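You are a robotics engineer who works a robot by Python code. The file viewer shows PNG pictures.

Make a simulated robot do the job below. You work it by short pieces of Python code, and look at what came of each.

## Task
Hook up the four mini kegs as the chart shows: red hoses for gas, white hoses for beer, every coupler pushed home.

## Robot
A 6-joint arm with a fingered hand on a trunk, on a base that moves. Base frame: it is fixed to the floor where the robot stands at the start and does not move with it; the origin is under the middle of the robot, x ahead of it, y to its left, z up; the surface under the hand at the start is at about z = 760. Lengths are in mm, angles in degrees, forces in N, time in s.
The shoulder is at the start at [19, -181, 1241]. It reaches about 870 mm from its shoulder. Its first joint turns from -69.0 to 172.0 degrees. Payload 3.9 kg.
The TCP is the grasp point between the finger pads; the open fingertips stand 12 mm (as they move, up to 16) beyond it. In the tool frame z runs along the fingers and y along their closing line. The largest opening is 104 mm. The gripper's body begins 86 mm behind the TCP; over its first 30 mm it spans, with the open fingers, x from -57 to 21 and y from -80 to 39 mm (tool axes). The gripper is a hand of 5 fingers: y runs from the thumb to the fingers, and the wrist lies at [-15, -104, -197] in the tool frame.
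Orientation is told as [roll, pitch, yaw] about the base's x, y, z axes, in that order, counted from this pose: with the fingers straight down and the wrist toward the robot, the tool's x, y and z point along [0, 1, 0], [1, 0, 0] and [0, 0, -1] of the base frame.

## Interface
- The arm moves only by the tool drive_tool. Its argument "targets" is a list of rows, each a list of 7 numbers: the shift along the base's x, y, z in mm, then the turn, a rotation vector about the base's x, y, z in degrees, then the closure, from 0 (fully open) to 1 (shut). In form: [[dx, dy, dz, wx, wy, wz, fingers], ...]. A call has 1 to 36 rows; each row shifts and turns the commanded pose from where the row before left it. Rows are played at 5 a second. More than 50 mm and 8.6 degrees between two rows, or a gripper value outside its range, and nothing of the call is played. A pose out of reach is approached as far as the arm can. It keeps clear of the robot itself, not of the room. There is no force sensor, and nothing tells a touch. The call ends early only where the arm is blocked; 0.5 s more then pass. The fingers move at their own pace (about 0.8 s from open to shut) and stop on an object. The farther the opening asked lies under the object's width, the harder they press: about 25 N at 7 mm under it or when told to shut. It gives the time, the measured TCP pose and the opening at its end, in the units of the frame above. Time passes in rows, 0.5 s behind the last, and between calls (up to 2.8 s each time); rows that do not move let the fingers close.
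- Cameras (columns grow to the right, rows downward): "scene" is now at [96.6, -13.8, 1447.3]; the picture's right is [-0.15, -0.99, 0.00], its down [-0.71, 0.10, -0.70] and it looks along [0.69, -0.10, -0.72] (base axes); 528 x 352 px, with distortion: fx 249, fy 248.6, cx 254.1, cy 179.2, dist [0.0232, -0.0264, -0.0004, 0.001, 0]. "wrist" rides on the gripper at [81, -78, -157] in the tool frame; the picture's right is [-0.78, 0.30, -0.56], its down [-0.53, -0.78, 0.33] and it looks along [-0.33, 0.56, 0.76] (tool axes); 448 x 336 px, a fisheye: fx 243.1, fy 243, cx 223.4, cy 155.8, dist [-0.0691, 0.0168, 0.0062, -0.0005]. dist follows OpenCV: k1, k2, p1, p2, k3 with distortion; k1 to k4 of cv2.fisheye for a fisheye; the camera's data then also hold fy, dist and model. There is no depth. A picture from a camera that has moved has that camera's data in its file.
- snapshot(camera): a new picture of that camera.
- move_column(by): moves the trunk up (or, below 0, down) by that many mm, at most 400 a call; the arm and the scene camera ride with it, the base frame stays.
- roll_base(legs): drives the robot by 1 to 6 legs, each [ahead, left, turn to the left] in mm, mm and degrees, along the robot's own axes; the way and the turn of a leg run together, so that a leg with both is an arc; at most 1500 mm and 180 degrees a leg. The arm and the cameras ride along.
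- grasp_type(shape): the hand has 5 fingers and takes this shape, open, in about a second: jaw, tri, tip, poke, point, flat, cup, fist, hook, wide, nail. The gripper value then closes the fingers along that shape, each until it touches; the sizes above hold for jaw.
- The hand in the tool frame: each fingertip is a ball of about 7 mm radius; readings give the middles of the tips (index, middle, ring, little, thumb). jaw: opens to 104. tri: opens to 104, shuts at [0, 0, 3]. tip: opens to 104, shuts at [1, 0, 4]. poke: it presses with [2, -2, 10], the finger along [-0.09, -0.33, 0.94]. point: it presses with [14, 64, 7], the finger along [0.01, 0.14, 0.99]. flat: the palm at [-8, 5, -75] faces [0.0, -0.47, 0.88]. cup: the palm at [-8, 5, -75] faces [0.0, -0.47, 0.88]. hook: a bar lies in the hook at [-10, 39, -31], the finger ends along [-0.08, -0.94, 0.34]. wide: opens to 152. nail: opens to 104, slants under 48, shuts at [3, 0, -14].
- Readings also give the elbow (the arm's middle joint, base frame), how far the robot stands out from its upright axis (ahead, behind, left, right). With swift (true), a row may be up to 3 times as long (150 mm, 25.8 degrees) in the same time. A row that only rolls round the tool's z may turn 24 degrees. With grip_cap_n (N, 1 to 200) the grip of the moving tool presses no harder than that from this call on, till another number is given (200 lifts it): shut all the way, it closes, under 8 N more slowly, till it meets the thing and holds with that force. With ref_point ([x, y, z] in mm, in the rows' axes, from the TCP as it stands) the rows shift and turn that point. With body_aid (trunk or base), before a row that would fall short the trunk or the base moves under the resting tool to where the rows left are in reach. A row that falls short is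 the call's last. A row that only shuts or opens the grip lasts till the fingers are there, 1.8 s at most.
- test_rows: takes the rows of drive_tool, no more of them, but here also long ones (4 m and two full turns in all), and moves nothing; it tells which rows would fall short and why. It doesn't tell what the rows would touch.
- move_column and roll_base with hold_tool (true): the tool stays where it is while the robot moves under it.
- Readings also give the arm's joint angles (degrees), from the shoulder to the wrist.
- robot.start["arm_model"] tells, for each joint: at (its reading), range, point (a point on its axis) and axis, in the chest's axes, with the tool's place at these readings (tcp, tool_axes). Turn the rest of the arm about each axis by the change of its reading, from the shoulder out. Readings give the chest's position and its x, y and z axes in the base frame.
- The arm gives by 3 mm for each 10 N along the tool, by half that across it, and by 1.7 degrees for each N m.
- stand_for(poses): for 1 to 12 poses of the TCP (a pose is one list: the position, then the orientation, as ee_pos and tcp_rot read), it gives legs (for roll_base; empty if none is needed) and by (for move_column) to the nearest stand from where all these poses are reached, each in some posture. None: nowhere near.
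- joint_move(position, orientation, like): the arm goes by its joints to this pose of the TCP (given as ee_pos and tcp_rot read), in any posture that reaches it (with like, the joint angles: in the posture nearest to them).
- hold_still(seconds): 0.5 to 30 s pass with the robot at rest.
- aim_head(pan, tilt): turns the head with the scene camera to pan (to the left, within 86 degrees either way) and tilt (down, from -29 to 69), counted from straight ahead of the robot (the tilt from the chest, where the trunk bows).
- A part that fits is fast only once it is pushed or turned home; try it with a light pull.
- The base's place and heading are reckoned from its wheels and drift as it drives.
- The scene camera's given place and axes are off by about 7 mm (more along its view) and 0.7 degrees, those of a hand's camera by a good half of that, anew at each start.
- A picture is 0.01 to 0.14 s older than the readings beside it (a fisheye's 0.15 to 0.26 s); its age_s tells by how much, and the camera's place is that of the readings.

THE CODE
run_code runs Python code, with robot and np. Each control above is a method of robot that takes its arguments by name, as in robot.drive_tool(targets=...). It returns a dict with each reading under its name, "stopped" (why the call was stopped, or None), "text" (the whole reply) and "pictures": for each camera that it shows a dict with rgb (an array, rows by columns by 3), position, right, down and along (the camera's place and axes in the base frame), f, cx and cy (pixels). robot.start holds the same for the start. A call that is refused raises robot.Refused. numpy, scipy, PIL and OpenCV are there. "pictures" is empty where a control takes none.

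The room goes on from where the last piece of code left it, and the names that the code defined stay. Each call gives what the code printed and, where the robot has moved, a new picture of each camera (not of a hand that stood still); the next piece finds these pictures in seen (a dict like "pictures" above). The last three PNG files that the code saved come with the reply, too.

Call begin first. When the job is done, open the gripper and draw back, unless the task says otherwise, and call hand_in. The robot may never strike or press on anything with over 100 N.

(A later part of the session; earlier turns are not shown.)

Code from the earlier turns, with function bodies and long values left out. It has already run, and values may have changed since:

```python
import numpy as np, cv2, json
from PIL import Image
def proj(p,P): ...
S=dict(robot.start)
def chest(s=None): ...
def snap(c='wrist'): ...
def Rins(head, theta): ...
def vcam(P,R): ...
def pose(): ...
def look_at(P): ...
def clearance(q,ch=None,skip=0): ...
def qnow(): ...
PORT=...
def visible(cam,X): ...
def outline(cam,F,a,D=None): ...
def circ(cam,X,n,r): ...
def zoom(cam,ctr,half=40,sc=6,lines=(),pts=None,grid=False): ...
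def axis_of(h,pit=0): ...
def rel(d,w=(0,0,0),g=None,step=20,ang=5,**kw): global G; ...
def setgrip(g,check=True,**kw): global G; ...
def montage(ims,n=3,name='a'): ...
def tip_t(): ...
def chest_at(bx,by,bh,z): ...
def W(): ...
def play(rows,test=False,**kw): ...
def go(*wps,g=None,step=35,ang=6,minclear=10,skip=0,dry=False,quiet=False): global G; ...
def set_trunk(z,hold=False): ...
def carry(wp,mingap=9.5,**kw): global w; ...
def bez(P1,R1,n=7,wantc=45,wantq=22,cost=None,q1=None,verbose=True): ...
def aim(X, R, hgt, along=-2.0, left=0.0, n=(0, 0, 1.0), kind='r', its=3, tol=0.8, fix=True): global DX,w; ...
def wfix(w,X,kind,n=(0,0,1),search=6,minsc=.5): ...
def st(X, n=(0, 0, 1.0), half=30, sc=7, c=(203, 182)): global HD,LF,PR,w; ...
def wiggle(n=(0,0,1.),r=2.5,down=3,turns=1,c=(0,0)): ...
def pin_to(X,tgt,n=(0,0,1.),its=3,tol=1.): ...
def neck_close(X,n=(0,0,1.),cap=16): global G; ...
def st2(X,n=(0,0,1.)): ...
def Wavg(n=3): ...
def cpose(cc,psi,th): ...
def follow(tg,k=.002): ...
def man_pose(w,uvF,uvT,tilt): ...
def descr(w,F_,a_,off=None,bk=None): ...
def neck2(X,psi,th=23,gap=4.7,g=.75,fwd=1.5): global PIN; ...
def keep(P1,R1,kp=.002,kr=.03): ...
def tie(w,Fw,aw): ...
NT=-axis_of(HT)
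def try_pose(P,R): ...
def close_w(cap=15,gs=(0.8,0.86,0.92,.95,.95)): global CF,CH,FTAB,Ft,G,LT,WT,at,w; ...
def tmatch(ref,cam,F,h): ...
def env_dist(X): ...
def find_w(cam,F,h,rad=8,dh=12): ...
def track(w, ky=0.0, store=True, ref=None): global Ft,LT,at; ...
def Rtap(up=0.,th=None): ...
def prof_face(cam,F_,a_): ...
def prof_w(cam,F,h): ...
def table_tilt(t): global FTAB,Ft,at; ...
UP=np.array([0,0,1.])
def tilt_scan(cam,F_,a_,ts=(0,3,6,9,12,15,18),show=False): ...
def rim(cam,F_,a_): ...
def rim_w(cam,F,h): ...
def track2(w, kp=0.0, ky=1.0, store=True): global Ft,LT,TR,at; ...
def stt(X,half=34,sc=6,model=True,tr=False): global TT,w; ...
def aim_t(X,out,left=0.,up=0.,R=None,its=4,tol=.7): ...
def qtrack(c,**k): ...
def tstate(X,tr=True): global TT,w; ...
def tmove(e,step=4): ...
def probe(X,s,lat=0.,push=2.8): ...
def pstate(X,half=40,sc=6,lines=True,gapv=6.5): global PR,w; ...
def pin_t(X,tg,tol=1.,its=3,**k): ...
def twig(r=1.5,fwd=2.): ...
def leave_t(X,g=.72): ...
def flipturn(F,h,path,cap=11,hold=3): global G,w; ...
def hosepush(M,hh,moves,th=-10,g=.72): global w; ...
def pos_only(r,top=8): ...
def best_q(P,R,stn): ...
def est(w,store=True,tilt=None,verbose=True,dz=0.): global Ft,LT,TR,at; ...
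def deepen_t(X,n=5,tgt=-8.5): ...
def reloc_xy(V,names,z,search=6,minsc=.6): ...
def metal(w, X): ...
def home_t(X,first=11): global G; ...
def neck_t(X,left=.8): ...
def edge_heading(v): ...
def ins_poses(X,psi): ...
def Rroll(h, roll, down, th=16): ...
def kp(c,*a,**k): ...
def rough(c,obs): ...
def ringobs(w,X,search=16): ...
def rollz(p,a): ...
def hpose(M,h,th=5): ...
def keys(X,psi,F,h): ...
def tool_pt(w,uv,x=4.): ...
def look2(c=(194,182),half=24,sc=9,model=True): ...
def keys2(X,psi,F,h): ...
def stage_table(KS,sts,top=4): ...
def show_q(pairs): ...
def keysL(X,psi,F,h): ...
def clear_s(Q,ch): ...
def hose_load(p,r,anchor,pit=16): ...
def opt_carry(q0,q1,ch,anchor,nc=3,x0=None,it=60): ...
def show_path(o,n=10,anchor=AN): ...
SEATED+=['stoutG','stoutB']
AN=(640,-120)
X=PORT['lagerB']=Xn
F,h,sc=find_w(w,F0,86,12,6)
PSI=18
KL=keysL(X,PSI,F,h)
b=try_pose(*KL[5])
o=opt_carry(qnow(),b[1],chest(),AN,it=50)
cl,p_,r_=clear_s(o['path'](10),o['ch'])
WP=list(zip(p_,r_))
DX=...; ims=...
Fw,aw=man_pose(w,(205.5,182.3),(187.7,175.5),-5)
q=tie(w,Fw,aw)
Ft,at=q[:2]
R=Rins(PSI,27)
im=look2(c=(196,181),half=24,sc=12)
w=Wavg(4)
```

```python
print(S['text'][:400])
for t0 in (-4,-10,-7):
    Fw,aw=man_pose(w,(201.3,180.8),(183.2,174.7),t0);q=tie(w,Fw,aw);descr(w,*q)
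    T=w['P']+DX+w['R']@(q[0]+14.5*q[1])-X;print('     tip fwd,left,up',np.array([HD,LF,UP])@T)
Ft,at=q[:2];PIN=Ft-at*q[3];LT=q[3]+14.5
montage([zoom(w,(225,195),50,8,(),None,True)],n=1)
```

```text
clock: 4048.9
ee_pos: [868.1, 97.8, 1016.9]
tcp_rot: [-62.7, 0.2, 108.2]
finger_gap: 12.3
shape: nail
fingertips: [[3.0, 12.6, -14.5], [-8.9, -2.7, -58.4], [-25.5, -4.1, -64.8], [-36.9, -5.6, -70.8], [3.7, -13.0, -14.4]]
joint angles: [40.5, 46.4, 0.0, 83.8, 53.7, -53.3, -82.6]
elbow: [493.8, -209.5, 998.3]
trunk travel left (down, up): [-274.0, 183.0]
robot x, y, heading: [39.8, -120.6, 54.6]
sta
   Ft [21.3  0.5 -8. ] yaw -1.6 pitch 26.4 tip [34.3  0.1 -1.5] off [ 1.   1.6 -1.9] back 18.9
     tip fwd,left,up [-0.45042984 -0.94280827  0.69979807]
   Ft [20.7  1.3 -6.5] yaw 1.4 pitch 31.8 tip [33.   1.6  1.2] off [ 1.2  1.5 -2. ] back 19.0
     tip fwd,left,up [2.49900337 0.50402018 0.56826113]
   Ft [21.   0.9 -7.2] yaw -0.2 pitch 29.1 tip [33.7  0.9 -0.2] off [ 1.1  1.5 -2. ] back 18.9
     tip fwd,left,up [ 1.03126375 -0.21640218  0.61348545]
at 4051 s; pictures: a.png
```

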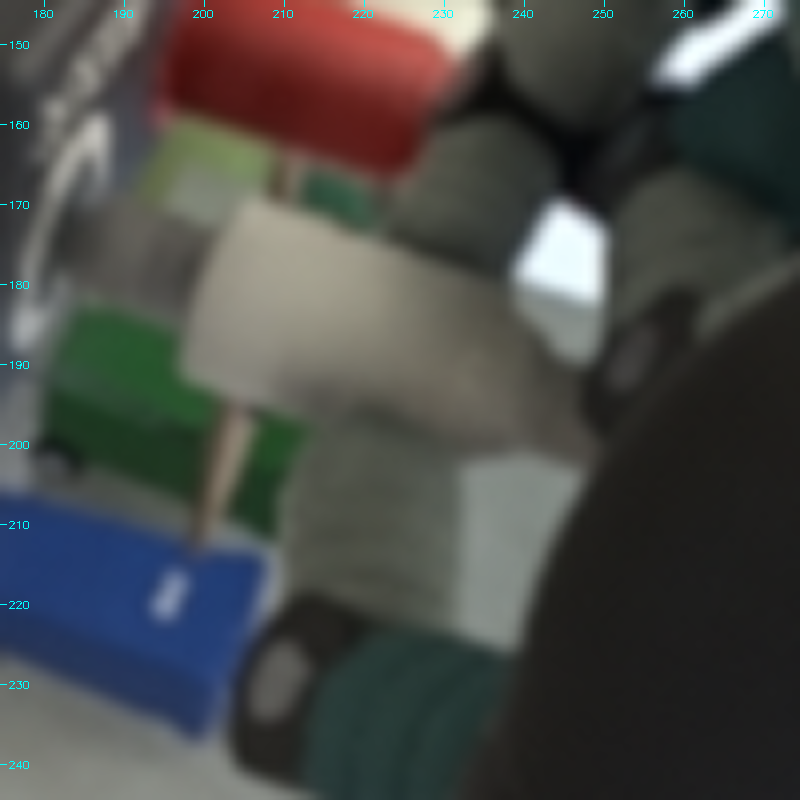

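```python
ims=[]
rel(HD*-1.+[0,0,-.5],step=2)
for dz in (2.5,2.):
    rel([0,0,-dz],step=2);ims.append(look2(model=False,c=(196,180)))
montage(ims,n=2)
```

```text
pinch fwd,left,up [-1.1 -0.3 32.7] | model tip [-0.1 -0.6 -0.7] gap 12.5 idx [3.0, 12.6, -14.5] th [3.7, -13.0, -14.4]
pinch fwd,left,up [-1.2 -0.1 32.3] | model tip [-0.1 -0.3 -1.1] gap 12.5 idx [3.0, 12.6, -14.5] th [2.3, -13.5, -15.7]
at 4058 s; pictures: scene, wrist, a.png
```

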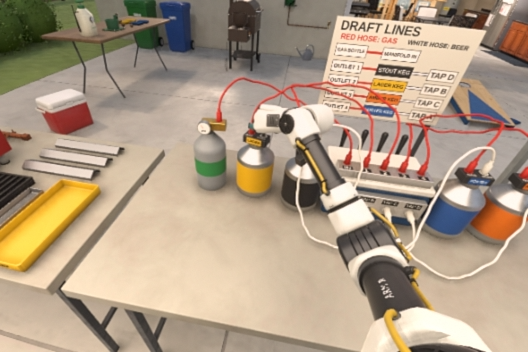

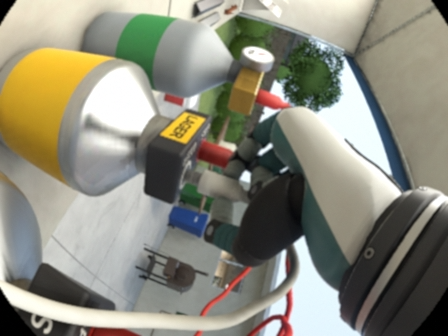

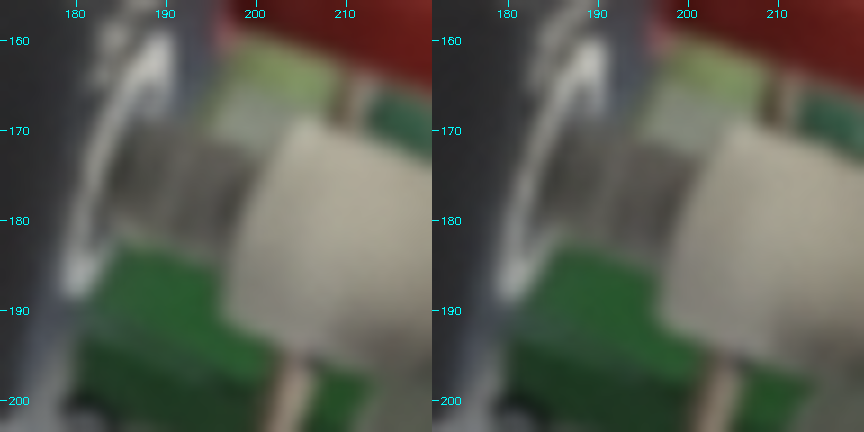

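```python
rel([0,0,1.5],step=2);wiggle(r=1.8,down=1,c=(-1.,-.3));ims=[look2(model=False,c=(196,180))]
montage(ims,n=1)
```

```text
pinch fwd,left,up [-2.3 -0.8 30.4] | model tip [-1.3 -1.  -3. ] gap 12.3 idx [3.0, 12.6, -14.5] th [3.4, -13.0, -15.5]
at 4062 s; pictures: scene, wrist, a.png
```

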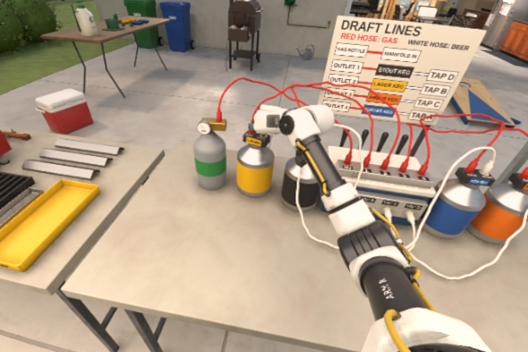

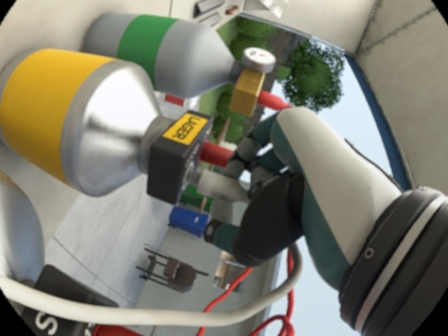

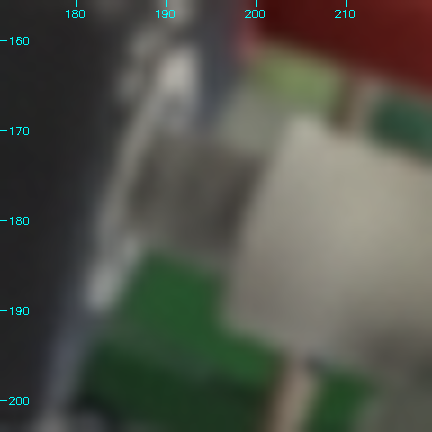

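```python
ims=[]
for i in range(3):
    wiggle(r=1.2,down=2.3,c=np.clip(-(PR[:2]-[-.5,-.6])*.7,-1.5,1.5));ims.append(look2(model=False,c=(196,180)))
    if PR[2]-LT<-8.2: break
montage(ims,n=3)
```

```text
pinch fwd,left,up [-0.6 -0.6 28.4] | model tip [ 0.4 -0.8 -5. ] gap 12.4 idx [3.0, 12.6, -14.5] th [2.6, -12.7, -16.3]
pinch fwd,left,up [-1.  -0.6 25.8] | model tip [ 0.  -0.8 -7.6] gap 12.4 idx [3.0, 12.6, -14.5] th [2.7, -12.3, -15.6]
pinch fwd,left,up [-1.8 -1.1 25. ] | model tip [-0.8 -1.3 -8.4] gap 12.4 idx [3.0, 12.6, -14.5] th [1.6, -12.6, -16.4]
at 4071 s; pictures: scene, wrist, a.png
```

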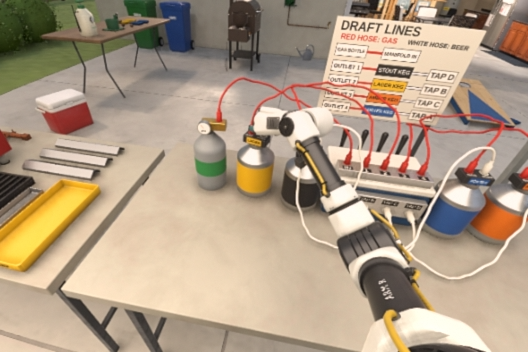

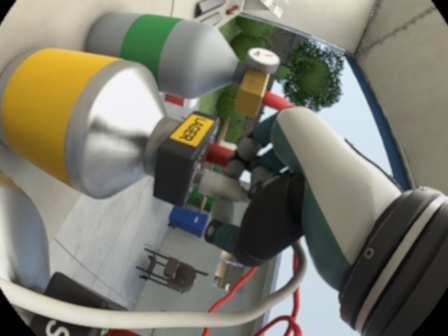

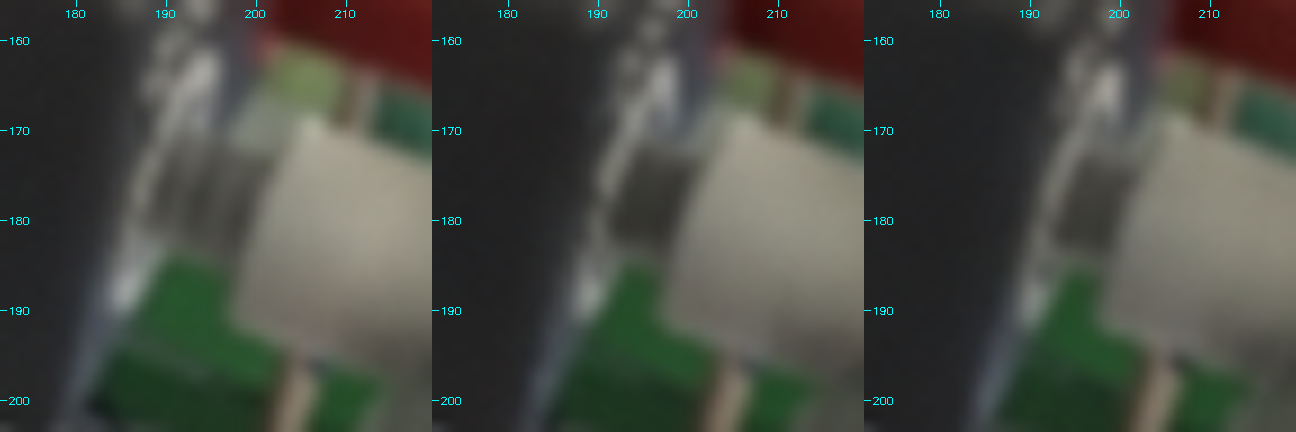

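```python
rel([0,0,1.5],step=3)
ims=neck2(X,18,th=24,gap=6.0,g=.79,fwd=.3)
w=W();w=dict(w);w['P']=w['P']+DX;w['position']=w['position']+DX
ims.append(zoom(w,(210,186),36,6,outline(w,X+UP*6,-UP),None,True))
montage(ims,n=2)
```

```text
pinch fwd,left,up [ 1.3 -3.  37.8] | model tip [ 2.3 -1.6  3.9] gap 22.4 idx [2.3, 18.2, -13.9] th [2.5, -19.2, -14.9]
pinch fwd,left,up [ 0.2  0.2 39.4] | model tip [1.2 1.5 5.5] gap 22.4 idx [2.3, 18.2, -13.9] th [2.5, -19.2, -14.9]
at 4077 s; pictures: scene, wrist, a.png
```

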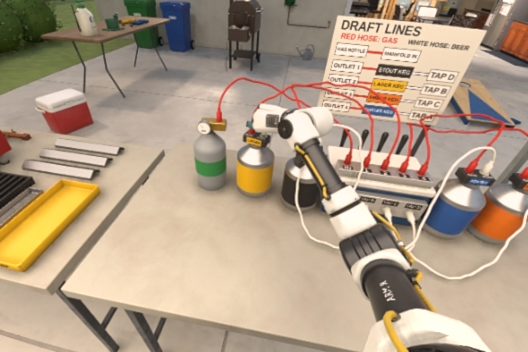

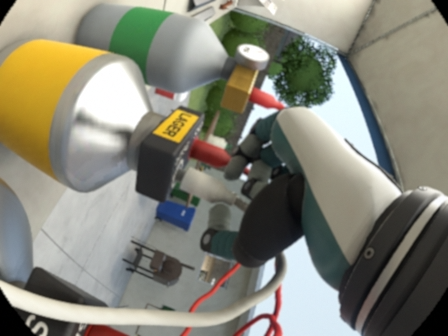

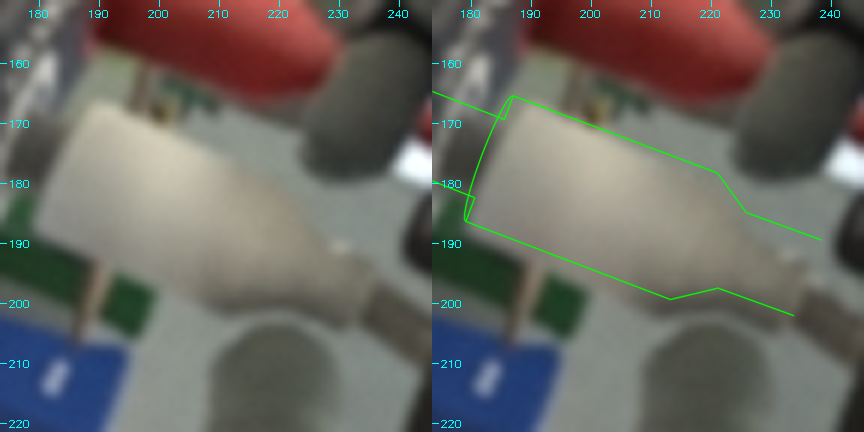

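```python
rel(LF*-1.2+HD*-.3)
ims=[neck_close(X,cap=17)]
rel([0,0,-8],step=4);ims.append(st2(X))
for dn in (3,2,2):
    wiggle(r=1.4,down=dn,c=np.clip(-(PR[:2]-[.0,-.8])*.6,-2,2));ims.append(st2(X))
    if PR[2]<31.5 or S['finger_gap']>12: break
montage(ims,n=4)
```

```text
pinch fwd,left,up [-0.3  0.  39.5] | model tip [0.7 1.4 5.6] gap 9.7 idx [4.5, 10.5, -14.5] th [2.7, -11.2, -15.5]
pinch fwd,left,up [-0.3  0.7 38.4] | model tip [0.9 2.3 4.6] gap 9.7 idx [4.5, 12.5, -13.7] th [1.1, -11.0, -16.5]
pinch fwd,left,up [ 0.8 -0.4 35.3] | model tip [1.9 1.2 1.5] gap 9.8 idx [4.5, 12.5, -13.7] th [1.1, -11.0, -16.5]
pinch fwd,left,up [ 0.1 -0.3 30.9] | model tip [ 1.2  1.3 -2.9] gap 9.7 idx [4.5, 12.5, -13.7] th [1.1, -11.0, -16.5]
at 4088 s; pictures: scene, wrist, a.png
```

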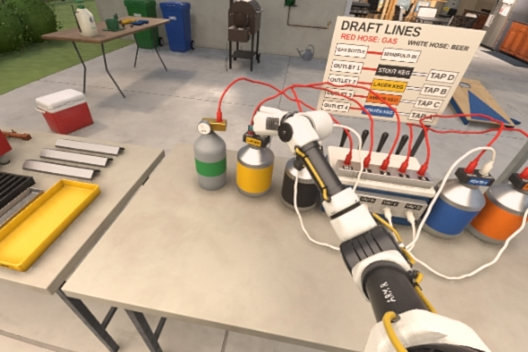

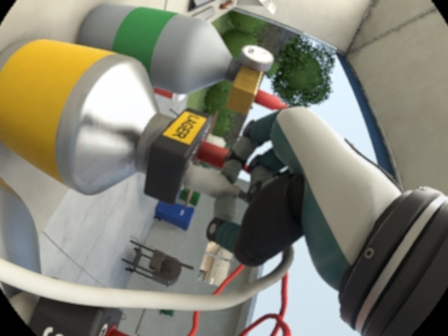

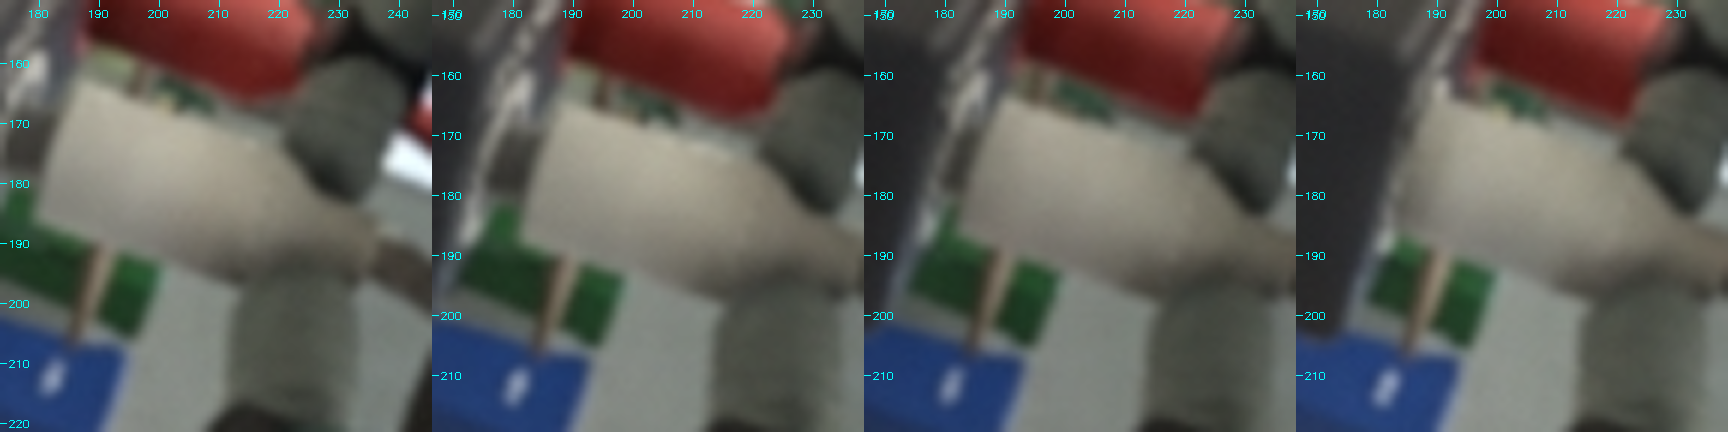

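```python
wiggle(r=1.,down=1.5);ims=[st2(X)]
rel([0,0,6],step=4);setgrip(.79)
ims.append(pin_to(X,(0,-.6,21),tol=1.2))
play([[0,0,0,0,0,0,g] for g in (0.84,0.9,0.95,.95,.95)],grip_cap_n=4);G=.95
ims.append(st2(X))
rel([0,0,5],step=1.5);ims.append(st2(X))
montage(ims,n=4)
```

```text
pinch fwd,left,up [ 0.2  0.1 30.1] | model tip [ 1.3  1.7 -3.7] gap 9.9 idx [5.1, 13.1, -14.1] th [1.2, -11.1, -17.4]
pinch fwd,left,up [-0.1 -2.4 30.7] | model tip [ 0.9 -1.1 -3.1] gap 22.5 idx [3.0, 17.3, -14.5] th [1.7, -18.6, -15.0]
pinch fwd,left,up [-0.1  0.4 21. ] | model tip [  0.9   1.7 -12.8] gap 22.2 idx [3.0, 17.3, -14.5] th [1.7, -18.6, -15.0]
pinch fwd,left,up [-1.  -0.7 20.5] | model tip [ -0.    0.7 -13.3] gap 15.0 idx [2.1, 15.3, -14.2] th [1.6, -13.3, -15.5]
pinch fwd,left,up [-0.4  0.2 24.5] | model tip [ 0.6  1.6 -9.3] gap 14.7 idx [2.1, 15.3, -14.2] th [2.7, -14.0, -14.1]
at 4103 s; pictures: scene, wrist, a.png
```

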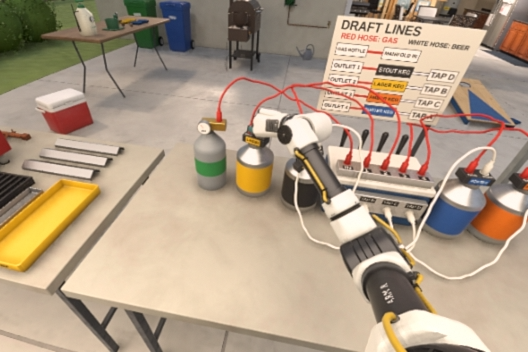

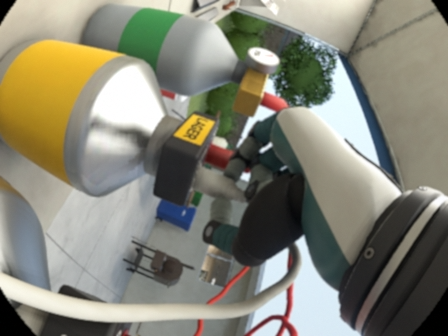

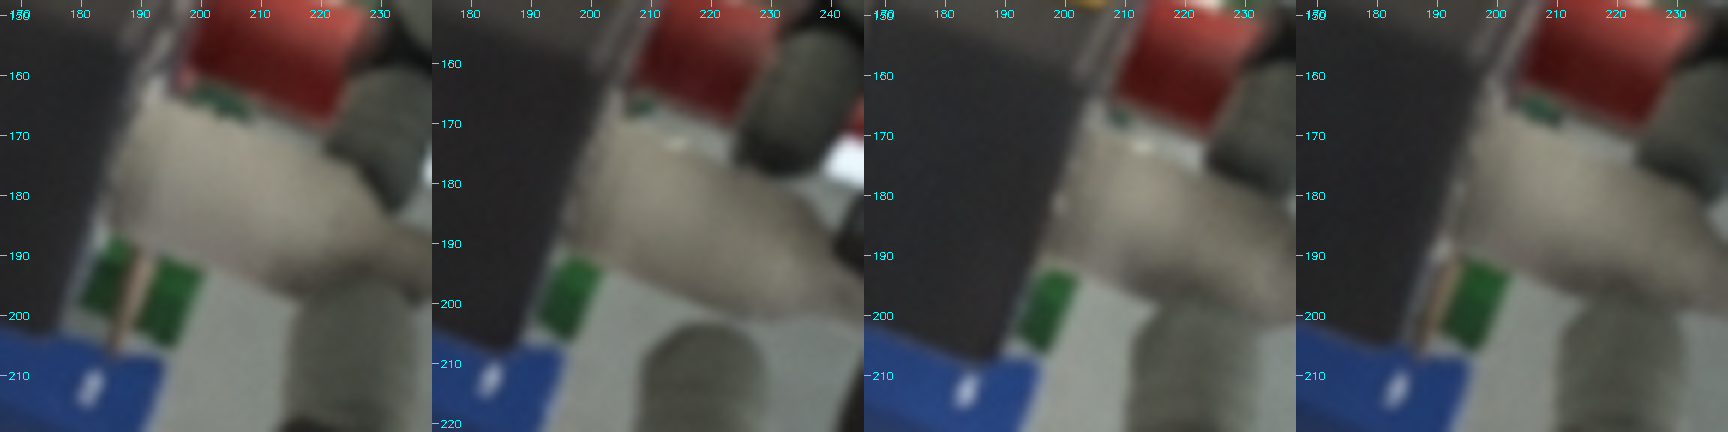

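```python
setgrip(.79);rel([0,0,8],step=4);R=pose()[1]
rel(-R[:,2]*25,step=8);w=Wavg(2);w=dict(w);w['P']=w['P']+DX;w['position']=w['position']+DX
ims=[zoom(w,proj(w,X+UP*15)[0],36,6),zoom(w,proj(w,X+UP*15)[0],36,6,outline(w,X,-UP))]
SEATED+=['lagerG','lagerB']
P,R=pose();P1=P+[-65,20,-10];print(try_pose(P1,R))
go((P1,R),step=10,minclear=0)
montage(ims,n=2)
```

```text
(np.float64(37.950412022258725), array([ 25.64754066,  45.83287553,   0.        , 105.20016087,
        39.08509992, -50.1098089 , -63.83766009]))
go 7 {'ok': True, 'margin': 38, 'clear': (14, 'c_lagerB', 2), 'dq': 2, 'q': [25, 47, 0, 106, 39, -50, -63]}
at 4109 s; pictures: scene, wrist, a.png
```

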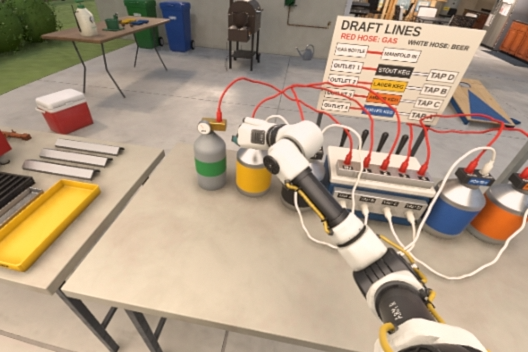

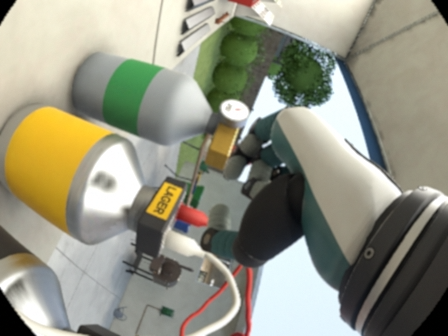

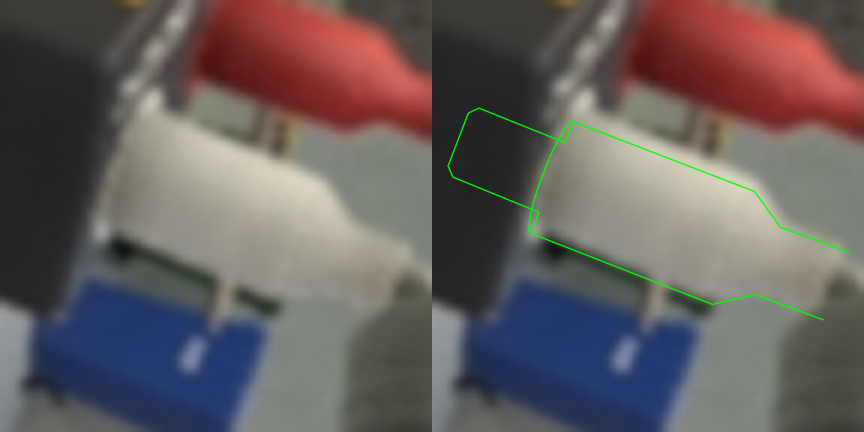

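```python
P1,R1=cpose((610,190,1000),5,35);r=try_pose(P1,R1);print(r)
if r[1] is not None:
    go(*bez(P1,R1,4,q1=r[1],cost=keep(P1,R1),verbose=False),minclear=10)
look_at([820,-200,930]);c=snap('scene');wv=Wavg(3)
Image.fromarray(cv2.resize(wv['rgb'],None,fx=3,fy=3,interpolation=cv2.INTER_CUBIC)).save('a.png')
```

```text
(np.float64(27.639176525663533), array([ 33.73260548,  -0.36082347,   0.        , 115.1033704 ,
        -6.5603537 , -81.07411969, -63.08057445]))
bez clear 67.0 qual 28.0
go 8 {'ok': True, 'margin': 23, 'clear': (67, 'table', 19), 'dq': 6, 'q': [34, 0, 0, 115, -7, -81, -63]}
at 4113 s; pictures: scene, wrist, a.png
```

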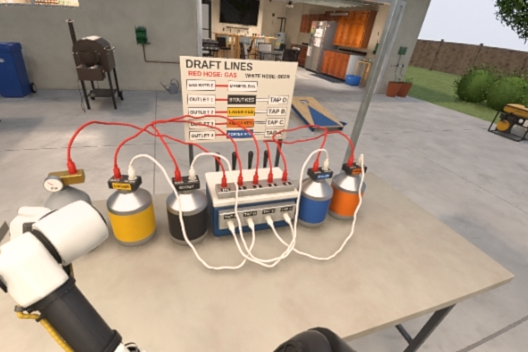

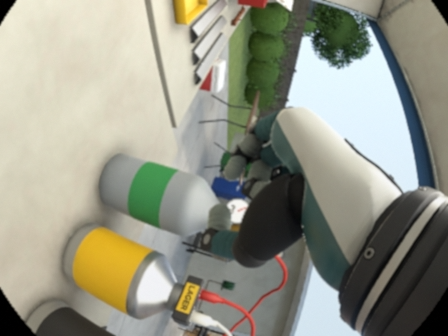

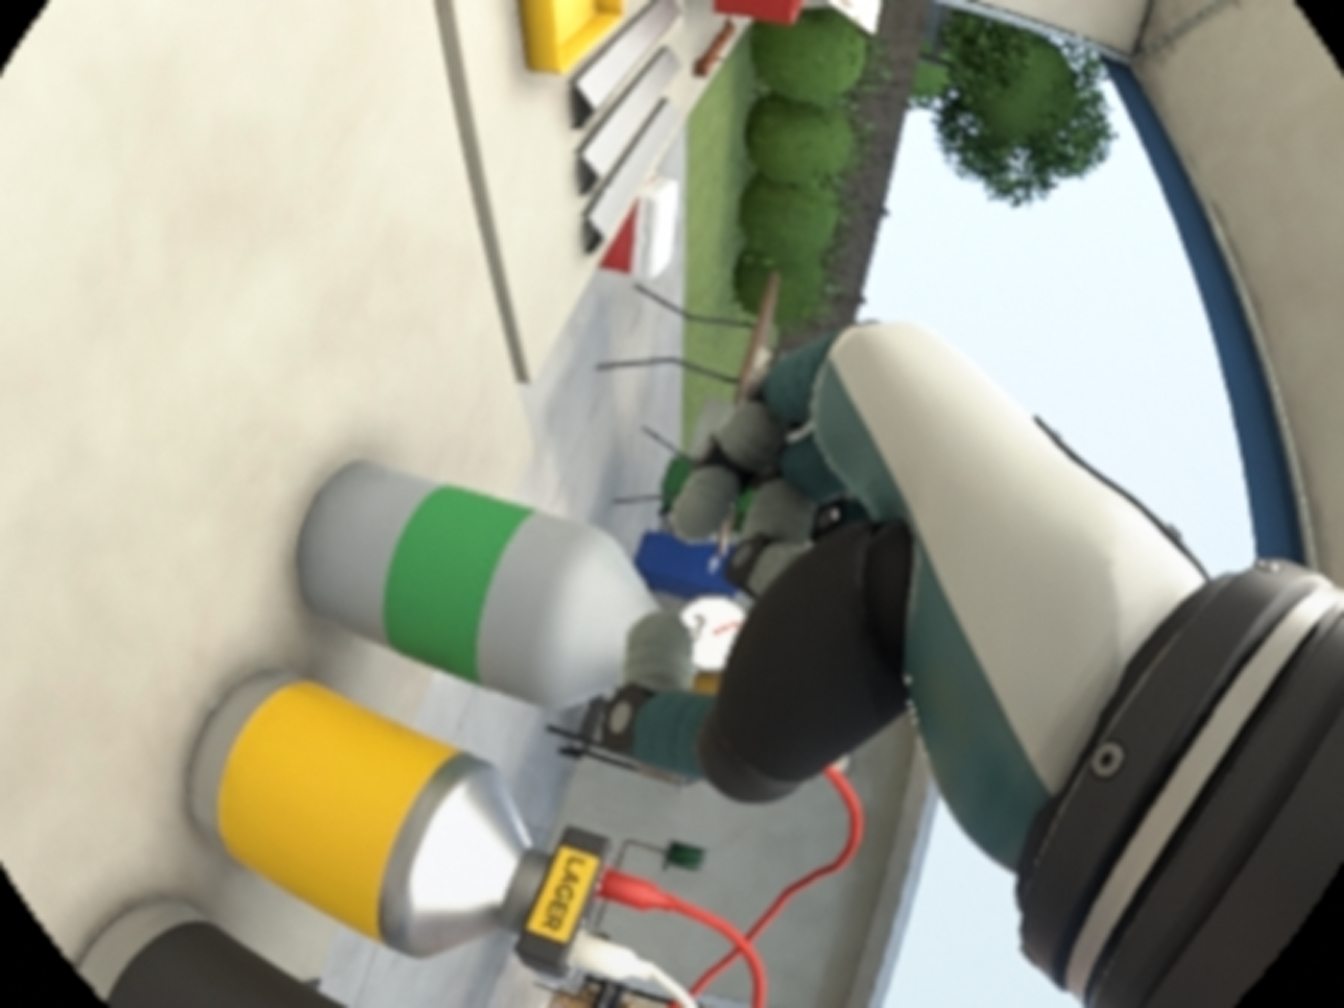

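```python
acc=np.mean([snap('scene')['rgb'].astype(np.float32) for i in range(5)],0).astype(np.uint8)
Image.fromarray(cv2.resize(acc[45:285,40:390],None,fx=5,fy=5,interpolation=cv2.INTER_LANCZOS4)).save('a.png')
```

```text
at 4113 s; pictures: a.png
```

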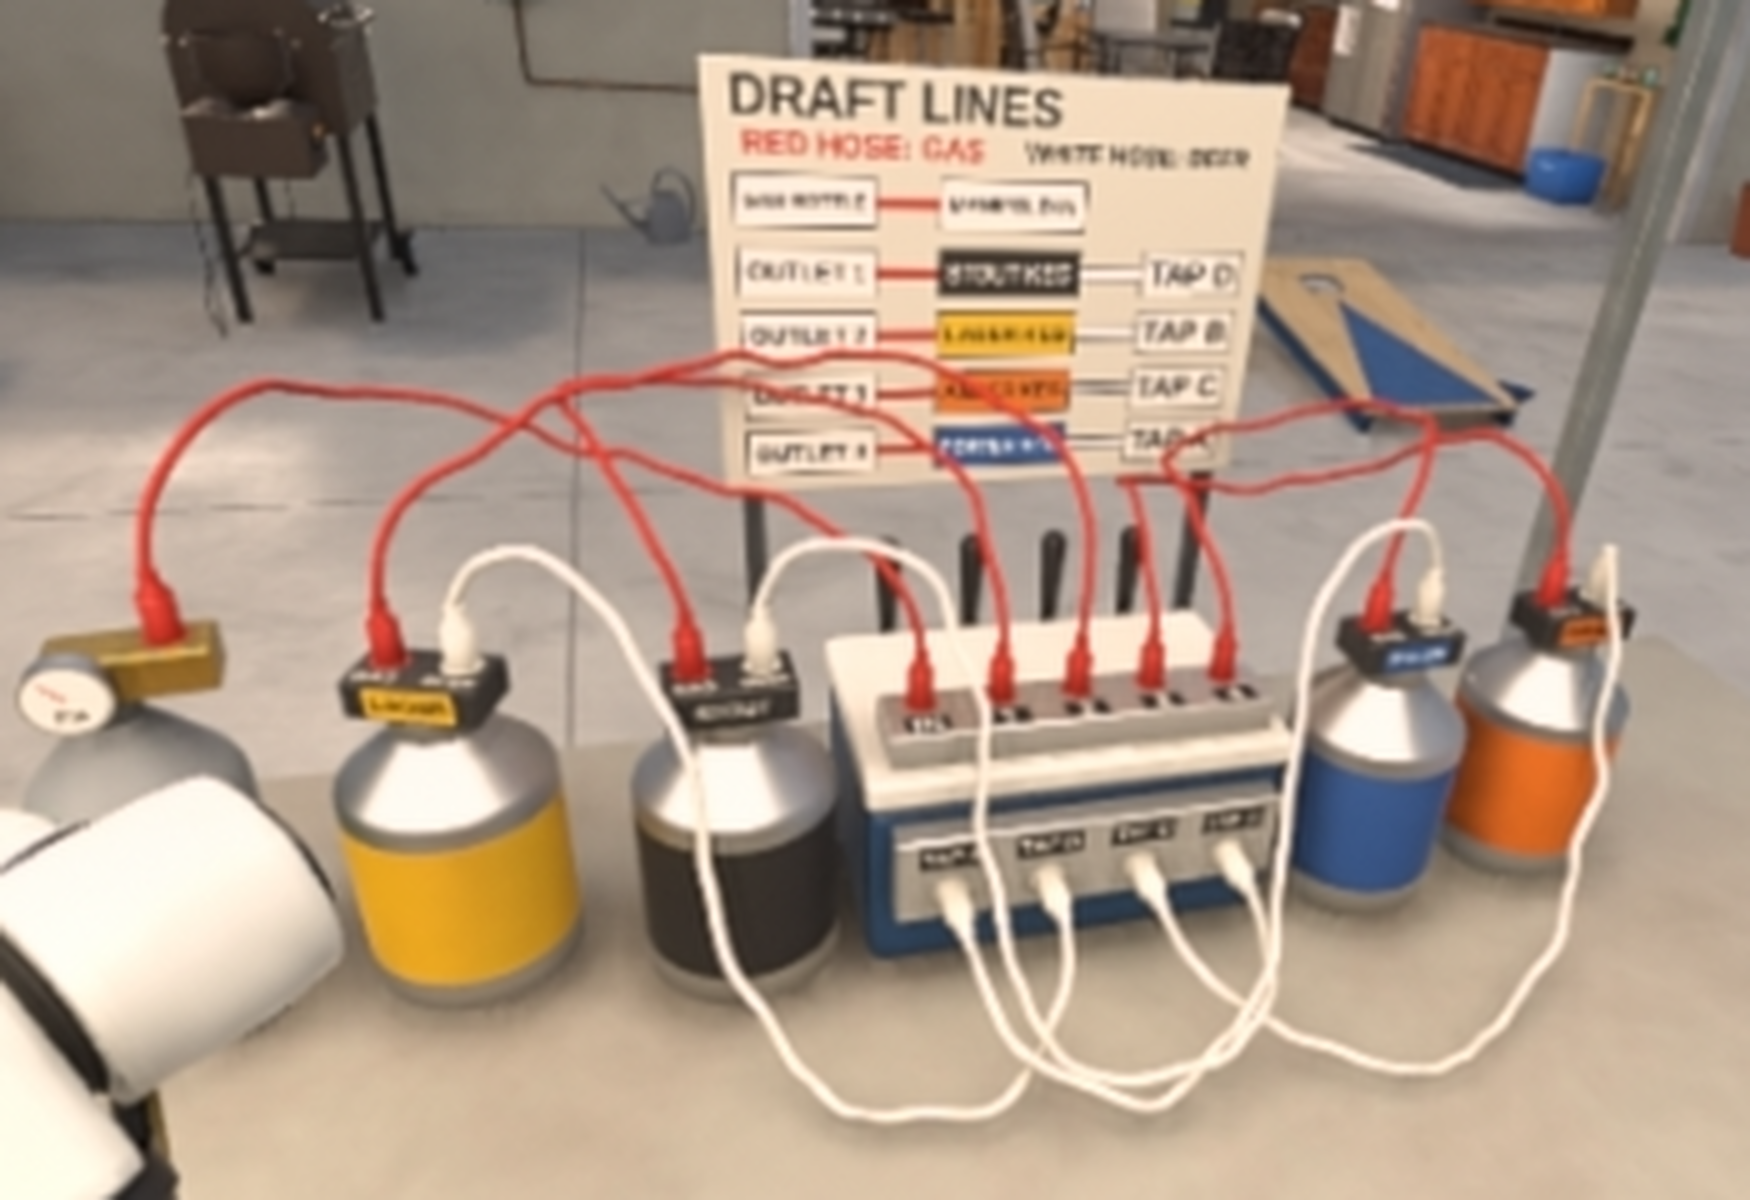

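```python
set_trunk(1330,hold=True)
best=None
for hh in (0,15,30,45,60):
    for M in ((560,-260,960),(560,-220,940),(570,-300,930)):
        P1,R1=hpose(M,hh,15);r=try_pose(P1,R1)
        if r[0]>8: print(hh,M,int(r[0]),(P1+R1@np.array([81,-78,-157])).round())
```

```text
trunk 1330.5 None []
30 (560, -220, 940) 16 [ 555. -133. 1098.]
at 4116 s; pictures: scene, wrist
```

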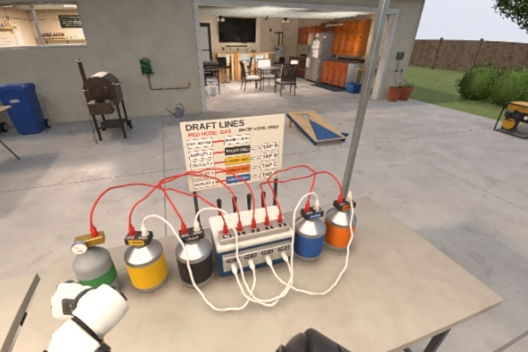

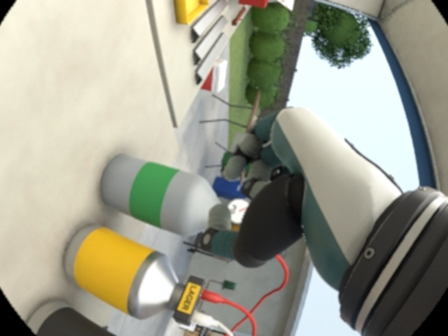

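```python
cands=[]
tg=[PORT[k]+NT*5 for k in ('tapA','tapB','tapC','tapD')]+[PORT[k]+UP*5 for k in ('IN','o1','o2','o3','o4')]
for psi in (-60,-40,-20,0,20):
  for th in (35,50,65,80):
    for x in (560,600):
      for y in (-100,-170,-240,-310):
        for z in (900,960):
          P1,R1=cpose((x,y,z),psi,th);cam=P1+R1@np.array([81,-78,-157.]);al=R1@np.array([-.33,.56,.76])
          dv=np.array(tg)-cam;dist=np.linalg.norm(dv,axis=1);d=dv/dist[:,None];rt=R1@np.array([-.78,.30,-.56]);dn=R1@np.array([-.53,-.78,.33])
          ang=np.arccos(d@al);u=ang*(d@rt)/np.sin(ang);v=ang*(d@dn)/np.sin(ang)
          if (u<-.1).all() and (u>-.85).all() and (np.abs(v)<.58).all(): cands.append((dist[:4].mean(),psi,th,x,y,z))
cands.sort();out=[]
for c_ in cands[:120]:
    r=try_pose(*cpose(c_[3:],c_[1],c_[2]))
    if r[0]>12: out.append((c_,r));print(np.round(c_),int(r[0]))
    if len(out)>4: break
```

```text
code702:11: RuntimeWarning: invalid value encountered in arccos
  ang=np.arccos(d@al);u=ang*(d@rt)/np.sin(ang);v=ang*(d@dn)/np.sin(ang)
at 4116 s; pictures: none, as the robot has not moved
```

```python
def best_views(tg,xs,ys,zs,n=4):
    cands=[]
    for psi in (-70,-55,-40,-25,-10,5,20):
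      for th in (25,40,55,70,85):
        for x in xs:
          for y in ys:
            for z in zs:
              P1,R1=cpose((x,y,z),psi,th);cam=vcam(P1,R1)
              if visible(cam,np.array(tg)).all(): cands.append((np.linalg.norm(np.array(tg)-cam['position'],axis=1).mean(),psi,th,x,y,z))
    cands.sort();out=[];print(len(cands))
    for c_ in cands[:200]:
        r=try_pose(*cpose(c_[3:],c_[1],c_[2]))
        if r[0]>12: out.append((c_,r));print(np.round(c_),int(r[0]))
        if len(out)>=n: break
    return out
out=best_views(tg[:4],(560,600),(-60,-130,-200,-270,-340),(880,940))
```

```text
54
[ 378.  -70.   25.  600. -270.  940.] 30
[ 391.  -55.   25.  600. -270.  940.] 30
[ 398.  -40.   25.  600. -270.  940.] 15
[ 408.  -25.   25.  600. -200.  940.] 21
at 4116 s; pictures: none, as the robot has not moved
```

```python
P1,R1=cpose((590,-230,945),-35,25);r=try_pose(P1,R1);print(r)
wp=bez(P1,R1,6,q1=r[1],cost=keep(P1,R1),verbose=False);print([p.round().tolist() for p,r_ in wp])
assert max(p[0] for p,r_ in wp)<640
go(*wp,minclear=20);wv=Wavg(5)
im1=zoom(wv,proj(wv,PORT['tapB']*.5+PORT['tapC']*.5+NT*15)[0],70,6);im2=zoom(wv,proj(wv,PORT['o2']+UP*15)[0],70,6)
montage([im1,im2],n=2)
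```

```text
(np.float64(21.248937032717386), array([-49.75106297,  47.21420665,   0.        , 114.41885091,
       -48.27113877, -63.75002137,  41.38902872]))
bez clear 146.0 qual 21.0
[[619.0, 105.0, 982.0], [616.0, 24.0, 973.0], [612.0, -48.0, 966.0], [609.0, -112.0, 958.0], [605.0, -173.0, 949.0], [602.0, -238.0, 942.0]]
go 15 {'ok': True, 'margin': 15, 'clear': (146, 'table', 13), 'dq': 10, 'q': [-51, 49, 0, 114, -48, -64, 43]}
at 4121 s; pictures: scene, wrist, a.png
```

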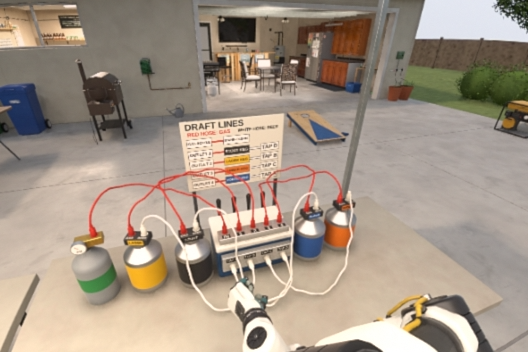

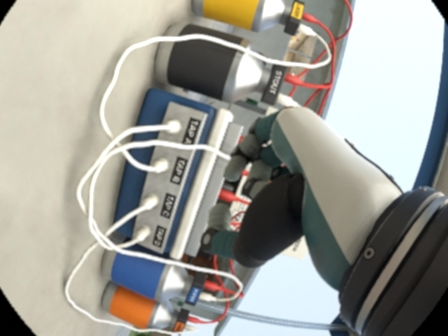

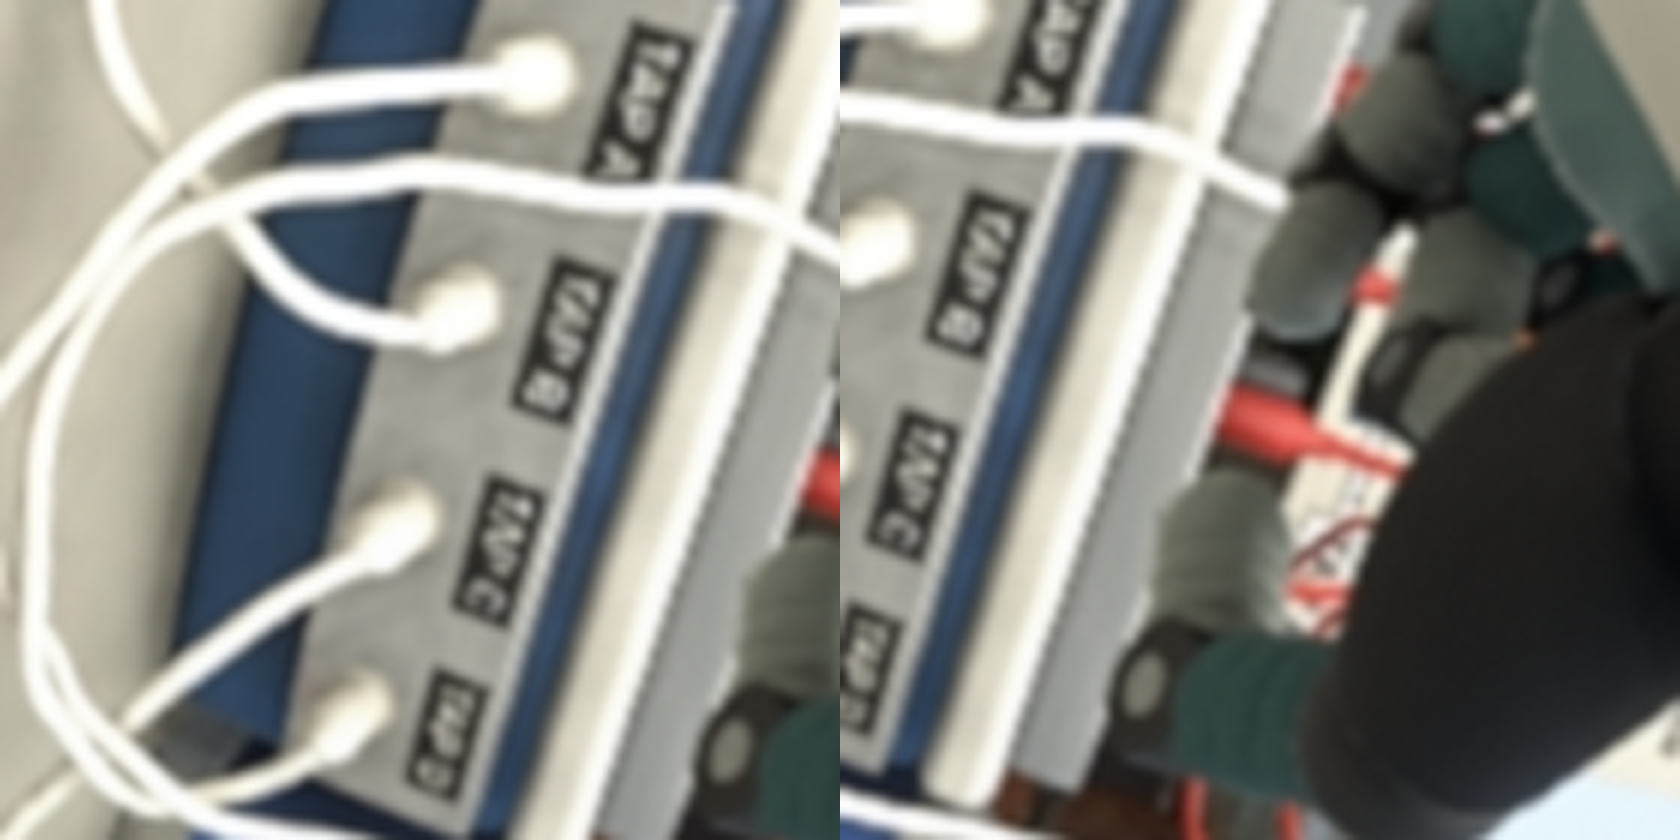

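```python
res=[]
for hh in (-90,-70,-110,170,150):
  for th in (-25,-10,5):
    for M in ((600,-260,900),(600,-320,900),(600,-200,900),(620,-260,950)):
      P1,R1=hpose(M,hh,th);cam=vcam(P1,R1)
      if not visible(cam,np.array(tg[:4])).all(): continue
      dv=cam['position']-PORT['tapB']*.5-PORT['tapC']*.5;el=np.degrees(np.arcsin(dv@NT/np.linalg.norm(dv)))
      if el>28: continue
      for s in [(100,-600,84,1340),(160,-500,84,1340),(100,-450,84,1340),(160,-600,84,1340),(100,-500,70,1340)]:
        ql,q=best_q(P1,R1,s)
        if ql>12: res.append((round(el),round(np.linalg.norm(dv)),int(ql),hh,th,M,s,cam['position'].round().tolist(),clearance(q,chest_at(*s))))
res.sort();print(*res[:10],sep='\n')
```

```text
at 4121 s; pictures: none, as the robot has not moved
```

```python
res=[]
for hh in (-90,-60,-30,0,30,60,90,150):
  for th in (-20,0,20):
    for M in ((600,-160,930),(600,-240,930),(600,-320,930),(600,-400,930),(600,-480,930)):
      P1,R1=hpose(M,hh,th);cam=vcam(P1,R1);vis=visible(cam,np.array(tg[:4]))
      if vis.sum()<3: continue
      dv=cam['position']-PORT['tapB']*.5-PORT['tapC']*.5;el=np.degrees(np.arcsin(dv@NT/np.linalg.norm(dv)))
      if el>30: continue
      for s in [(100,-600,84,1340),(160,-400,84,1340),(80,-100,55,1340),(80,33,40,1340),(40,-120,55,1330),(80,-250,60,1340)]:
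        ql,q=best_q(P1,R1,s)
        if ql>8: res.append((-int(vis.sum()),round(el),round(np.linalg.norm(dv)),int(ql),hh,th,M,s,cam['position'].round().tolist(),vis.astype(int).tolist()))
res.sort();print(*res[:12],sep='\n')
```

```text
(-4, 24, 376, 11, 30, 0, (600, -160, 930), (80, 33, 40, 1340), [629.0, -53.0, 1073.0], [1, 1, 1, 1])
(-4, 25, 373, 8, 0, 20, (600, -160, 930), (80, 33, 40, 1340), [625.0, -82.0, 1091.0], [1, 1, 1, 1])
(-4, 27, 400, 15, 60, -20, (600, -160, 930), (80, 33, 40, 1340), [594.0, -14.0, 1038.0], [1, 1, 1, 1])
(-4, 29, 331, 16, 30, 0, (600, -240, 930), (40, -120, 55, 1330), [629.0, -133.0, 1073.0], [1, 1, 1, 1])
(-4, 30, 334, 16, 0, 20, (600, -240, 930), (80, 33, 40, 1340), [625.0, -162.0, 1091.0], [1, 1, 1, 1])
(-3, 23, 294, 8, 0, 0, (600, -240, 930), (80, 33, 40, 1340), [679.0, -162.0, 1073.0], [0, 1, 1, 1])
at 4121 s; pictures: none, as the robot has not moved
```

```python
P1,R1=hpose((600,-230,930),30,0);r=try_pose(P1,R1);print(r)
wp=bez(P1,R1,6,q1=r[1],cost=lambda p,r_:follow(np.array([pose()[0],P1]))(p,r_)+.05*(np.maximum(p[:,0]-605,0)**2).sum()+.05*(np.maximum(890-p[:,2],0)**2).sum(),verbose=False,wantq=15);print([p.round().tolist() for p,r_ in wp])
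assert max(p[0] for p,r_ in wp)<630 and min(p[2] for p,r_ in wp)>860
go(*wp,minclear=20);wv=Wavg(5)
ims=[zoom(wv,proj(wv,PORT[k]+NT*12)[0],22,9) for k in ('tapA','tapB','tapC','tapD')]+[zoom(wv,proj(wv,PORT[k]+UP*12)[0],22,9) for k in ('IN','o1','o2','o3')]
montage(ims,n=4)
```

```text
(np.float64(11.65244281286516), array([ -25.29927318,   55.81181068,    0.        ,  117.12390813,
         23.52473509, -108.34755719,  134.76353166]))
bez clear 131.0 qual 12.0
[[602.0, -240.0, 940.0], [601.0, -237.0, 932.0], [600.0, -235.0, 924.0], [599.0, -232.0, 918.0], [599.0, -231.0, 914.0], [598.0, -232.0, 915.0]]
go 24 {'ok': True, 'margin': 7, 'clear': (131, 'c_tapA', 3), 'dq': 5, 'q': [-25, 56, 0, 117, 24, -108, 135]}
at 4126 s; pictures: scene, wrist, a.png
```

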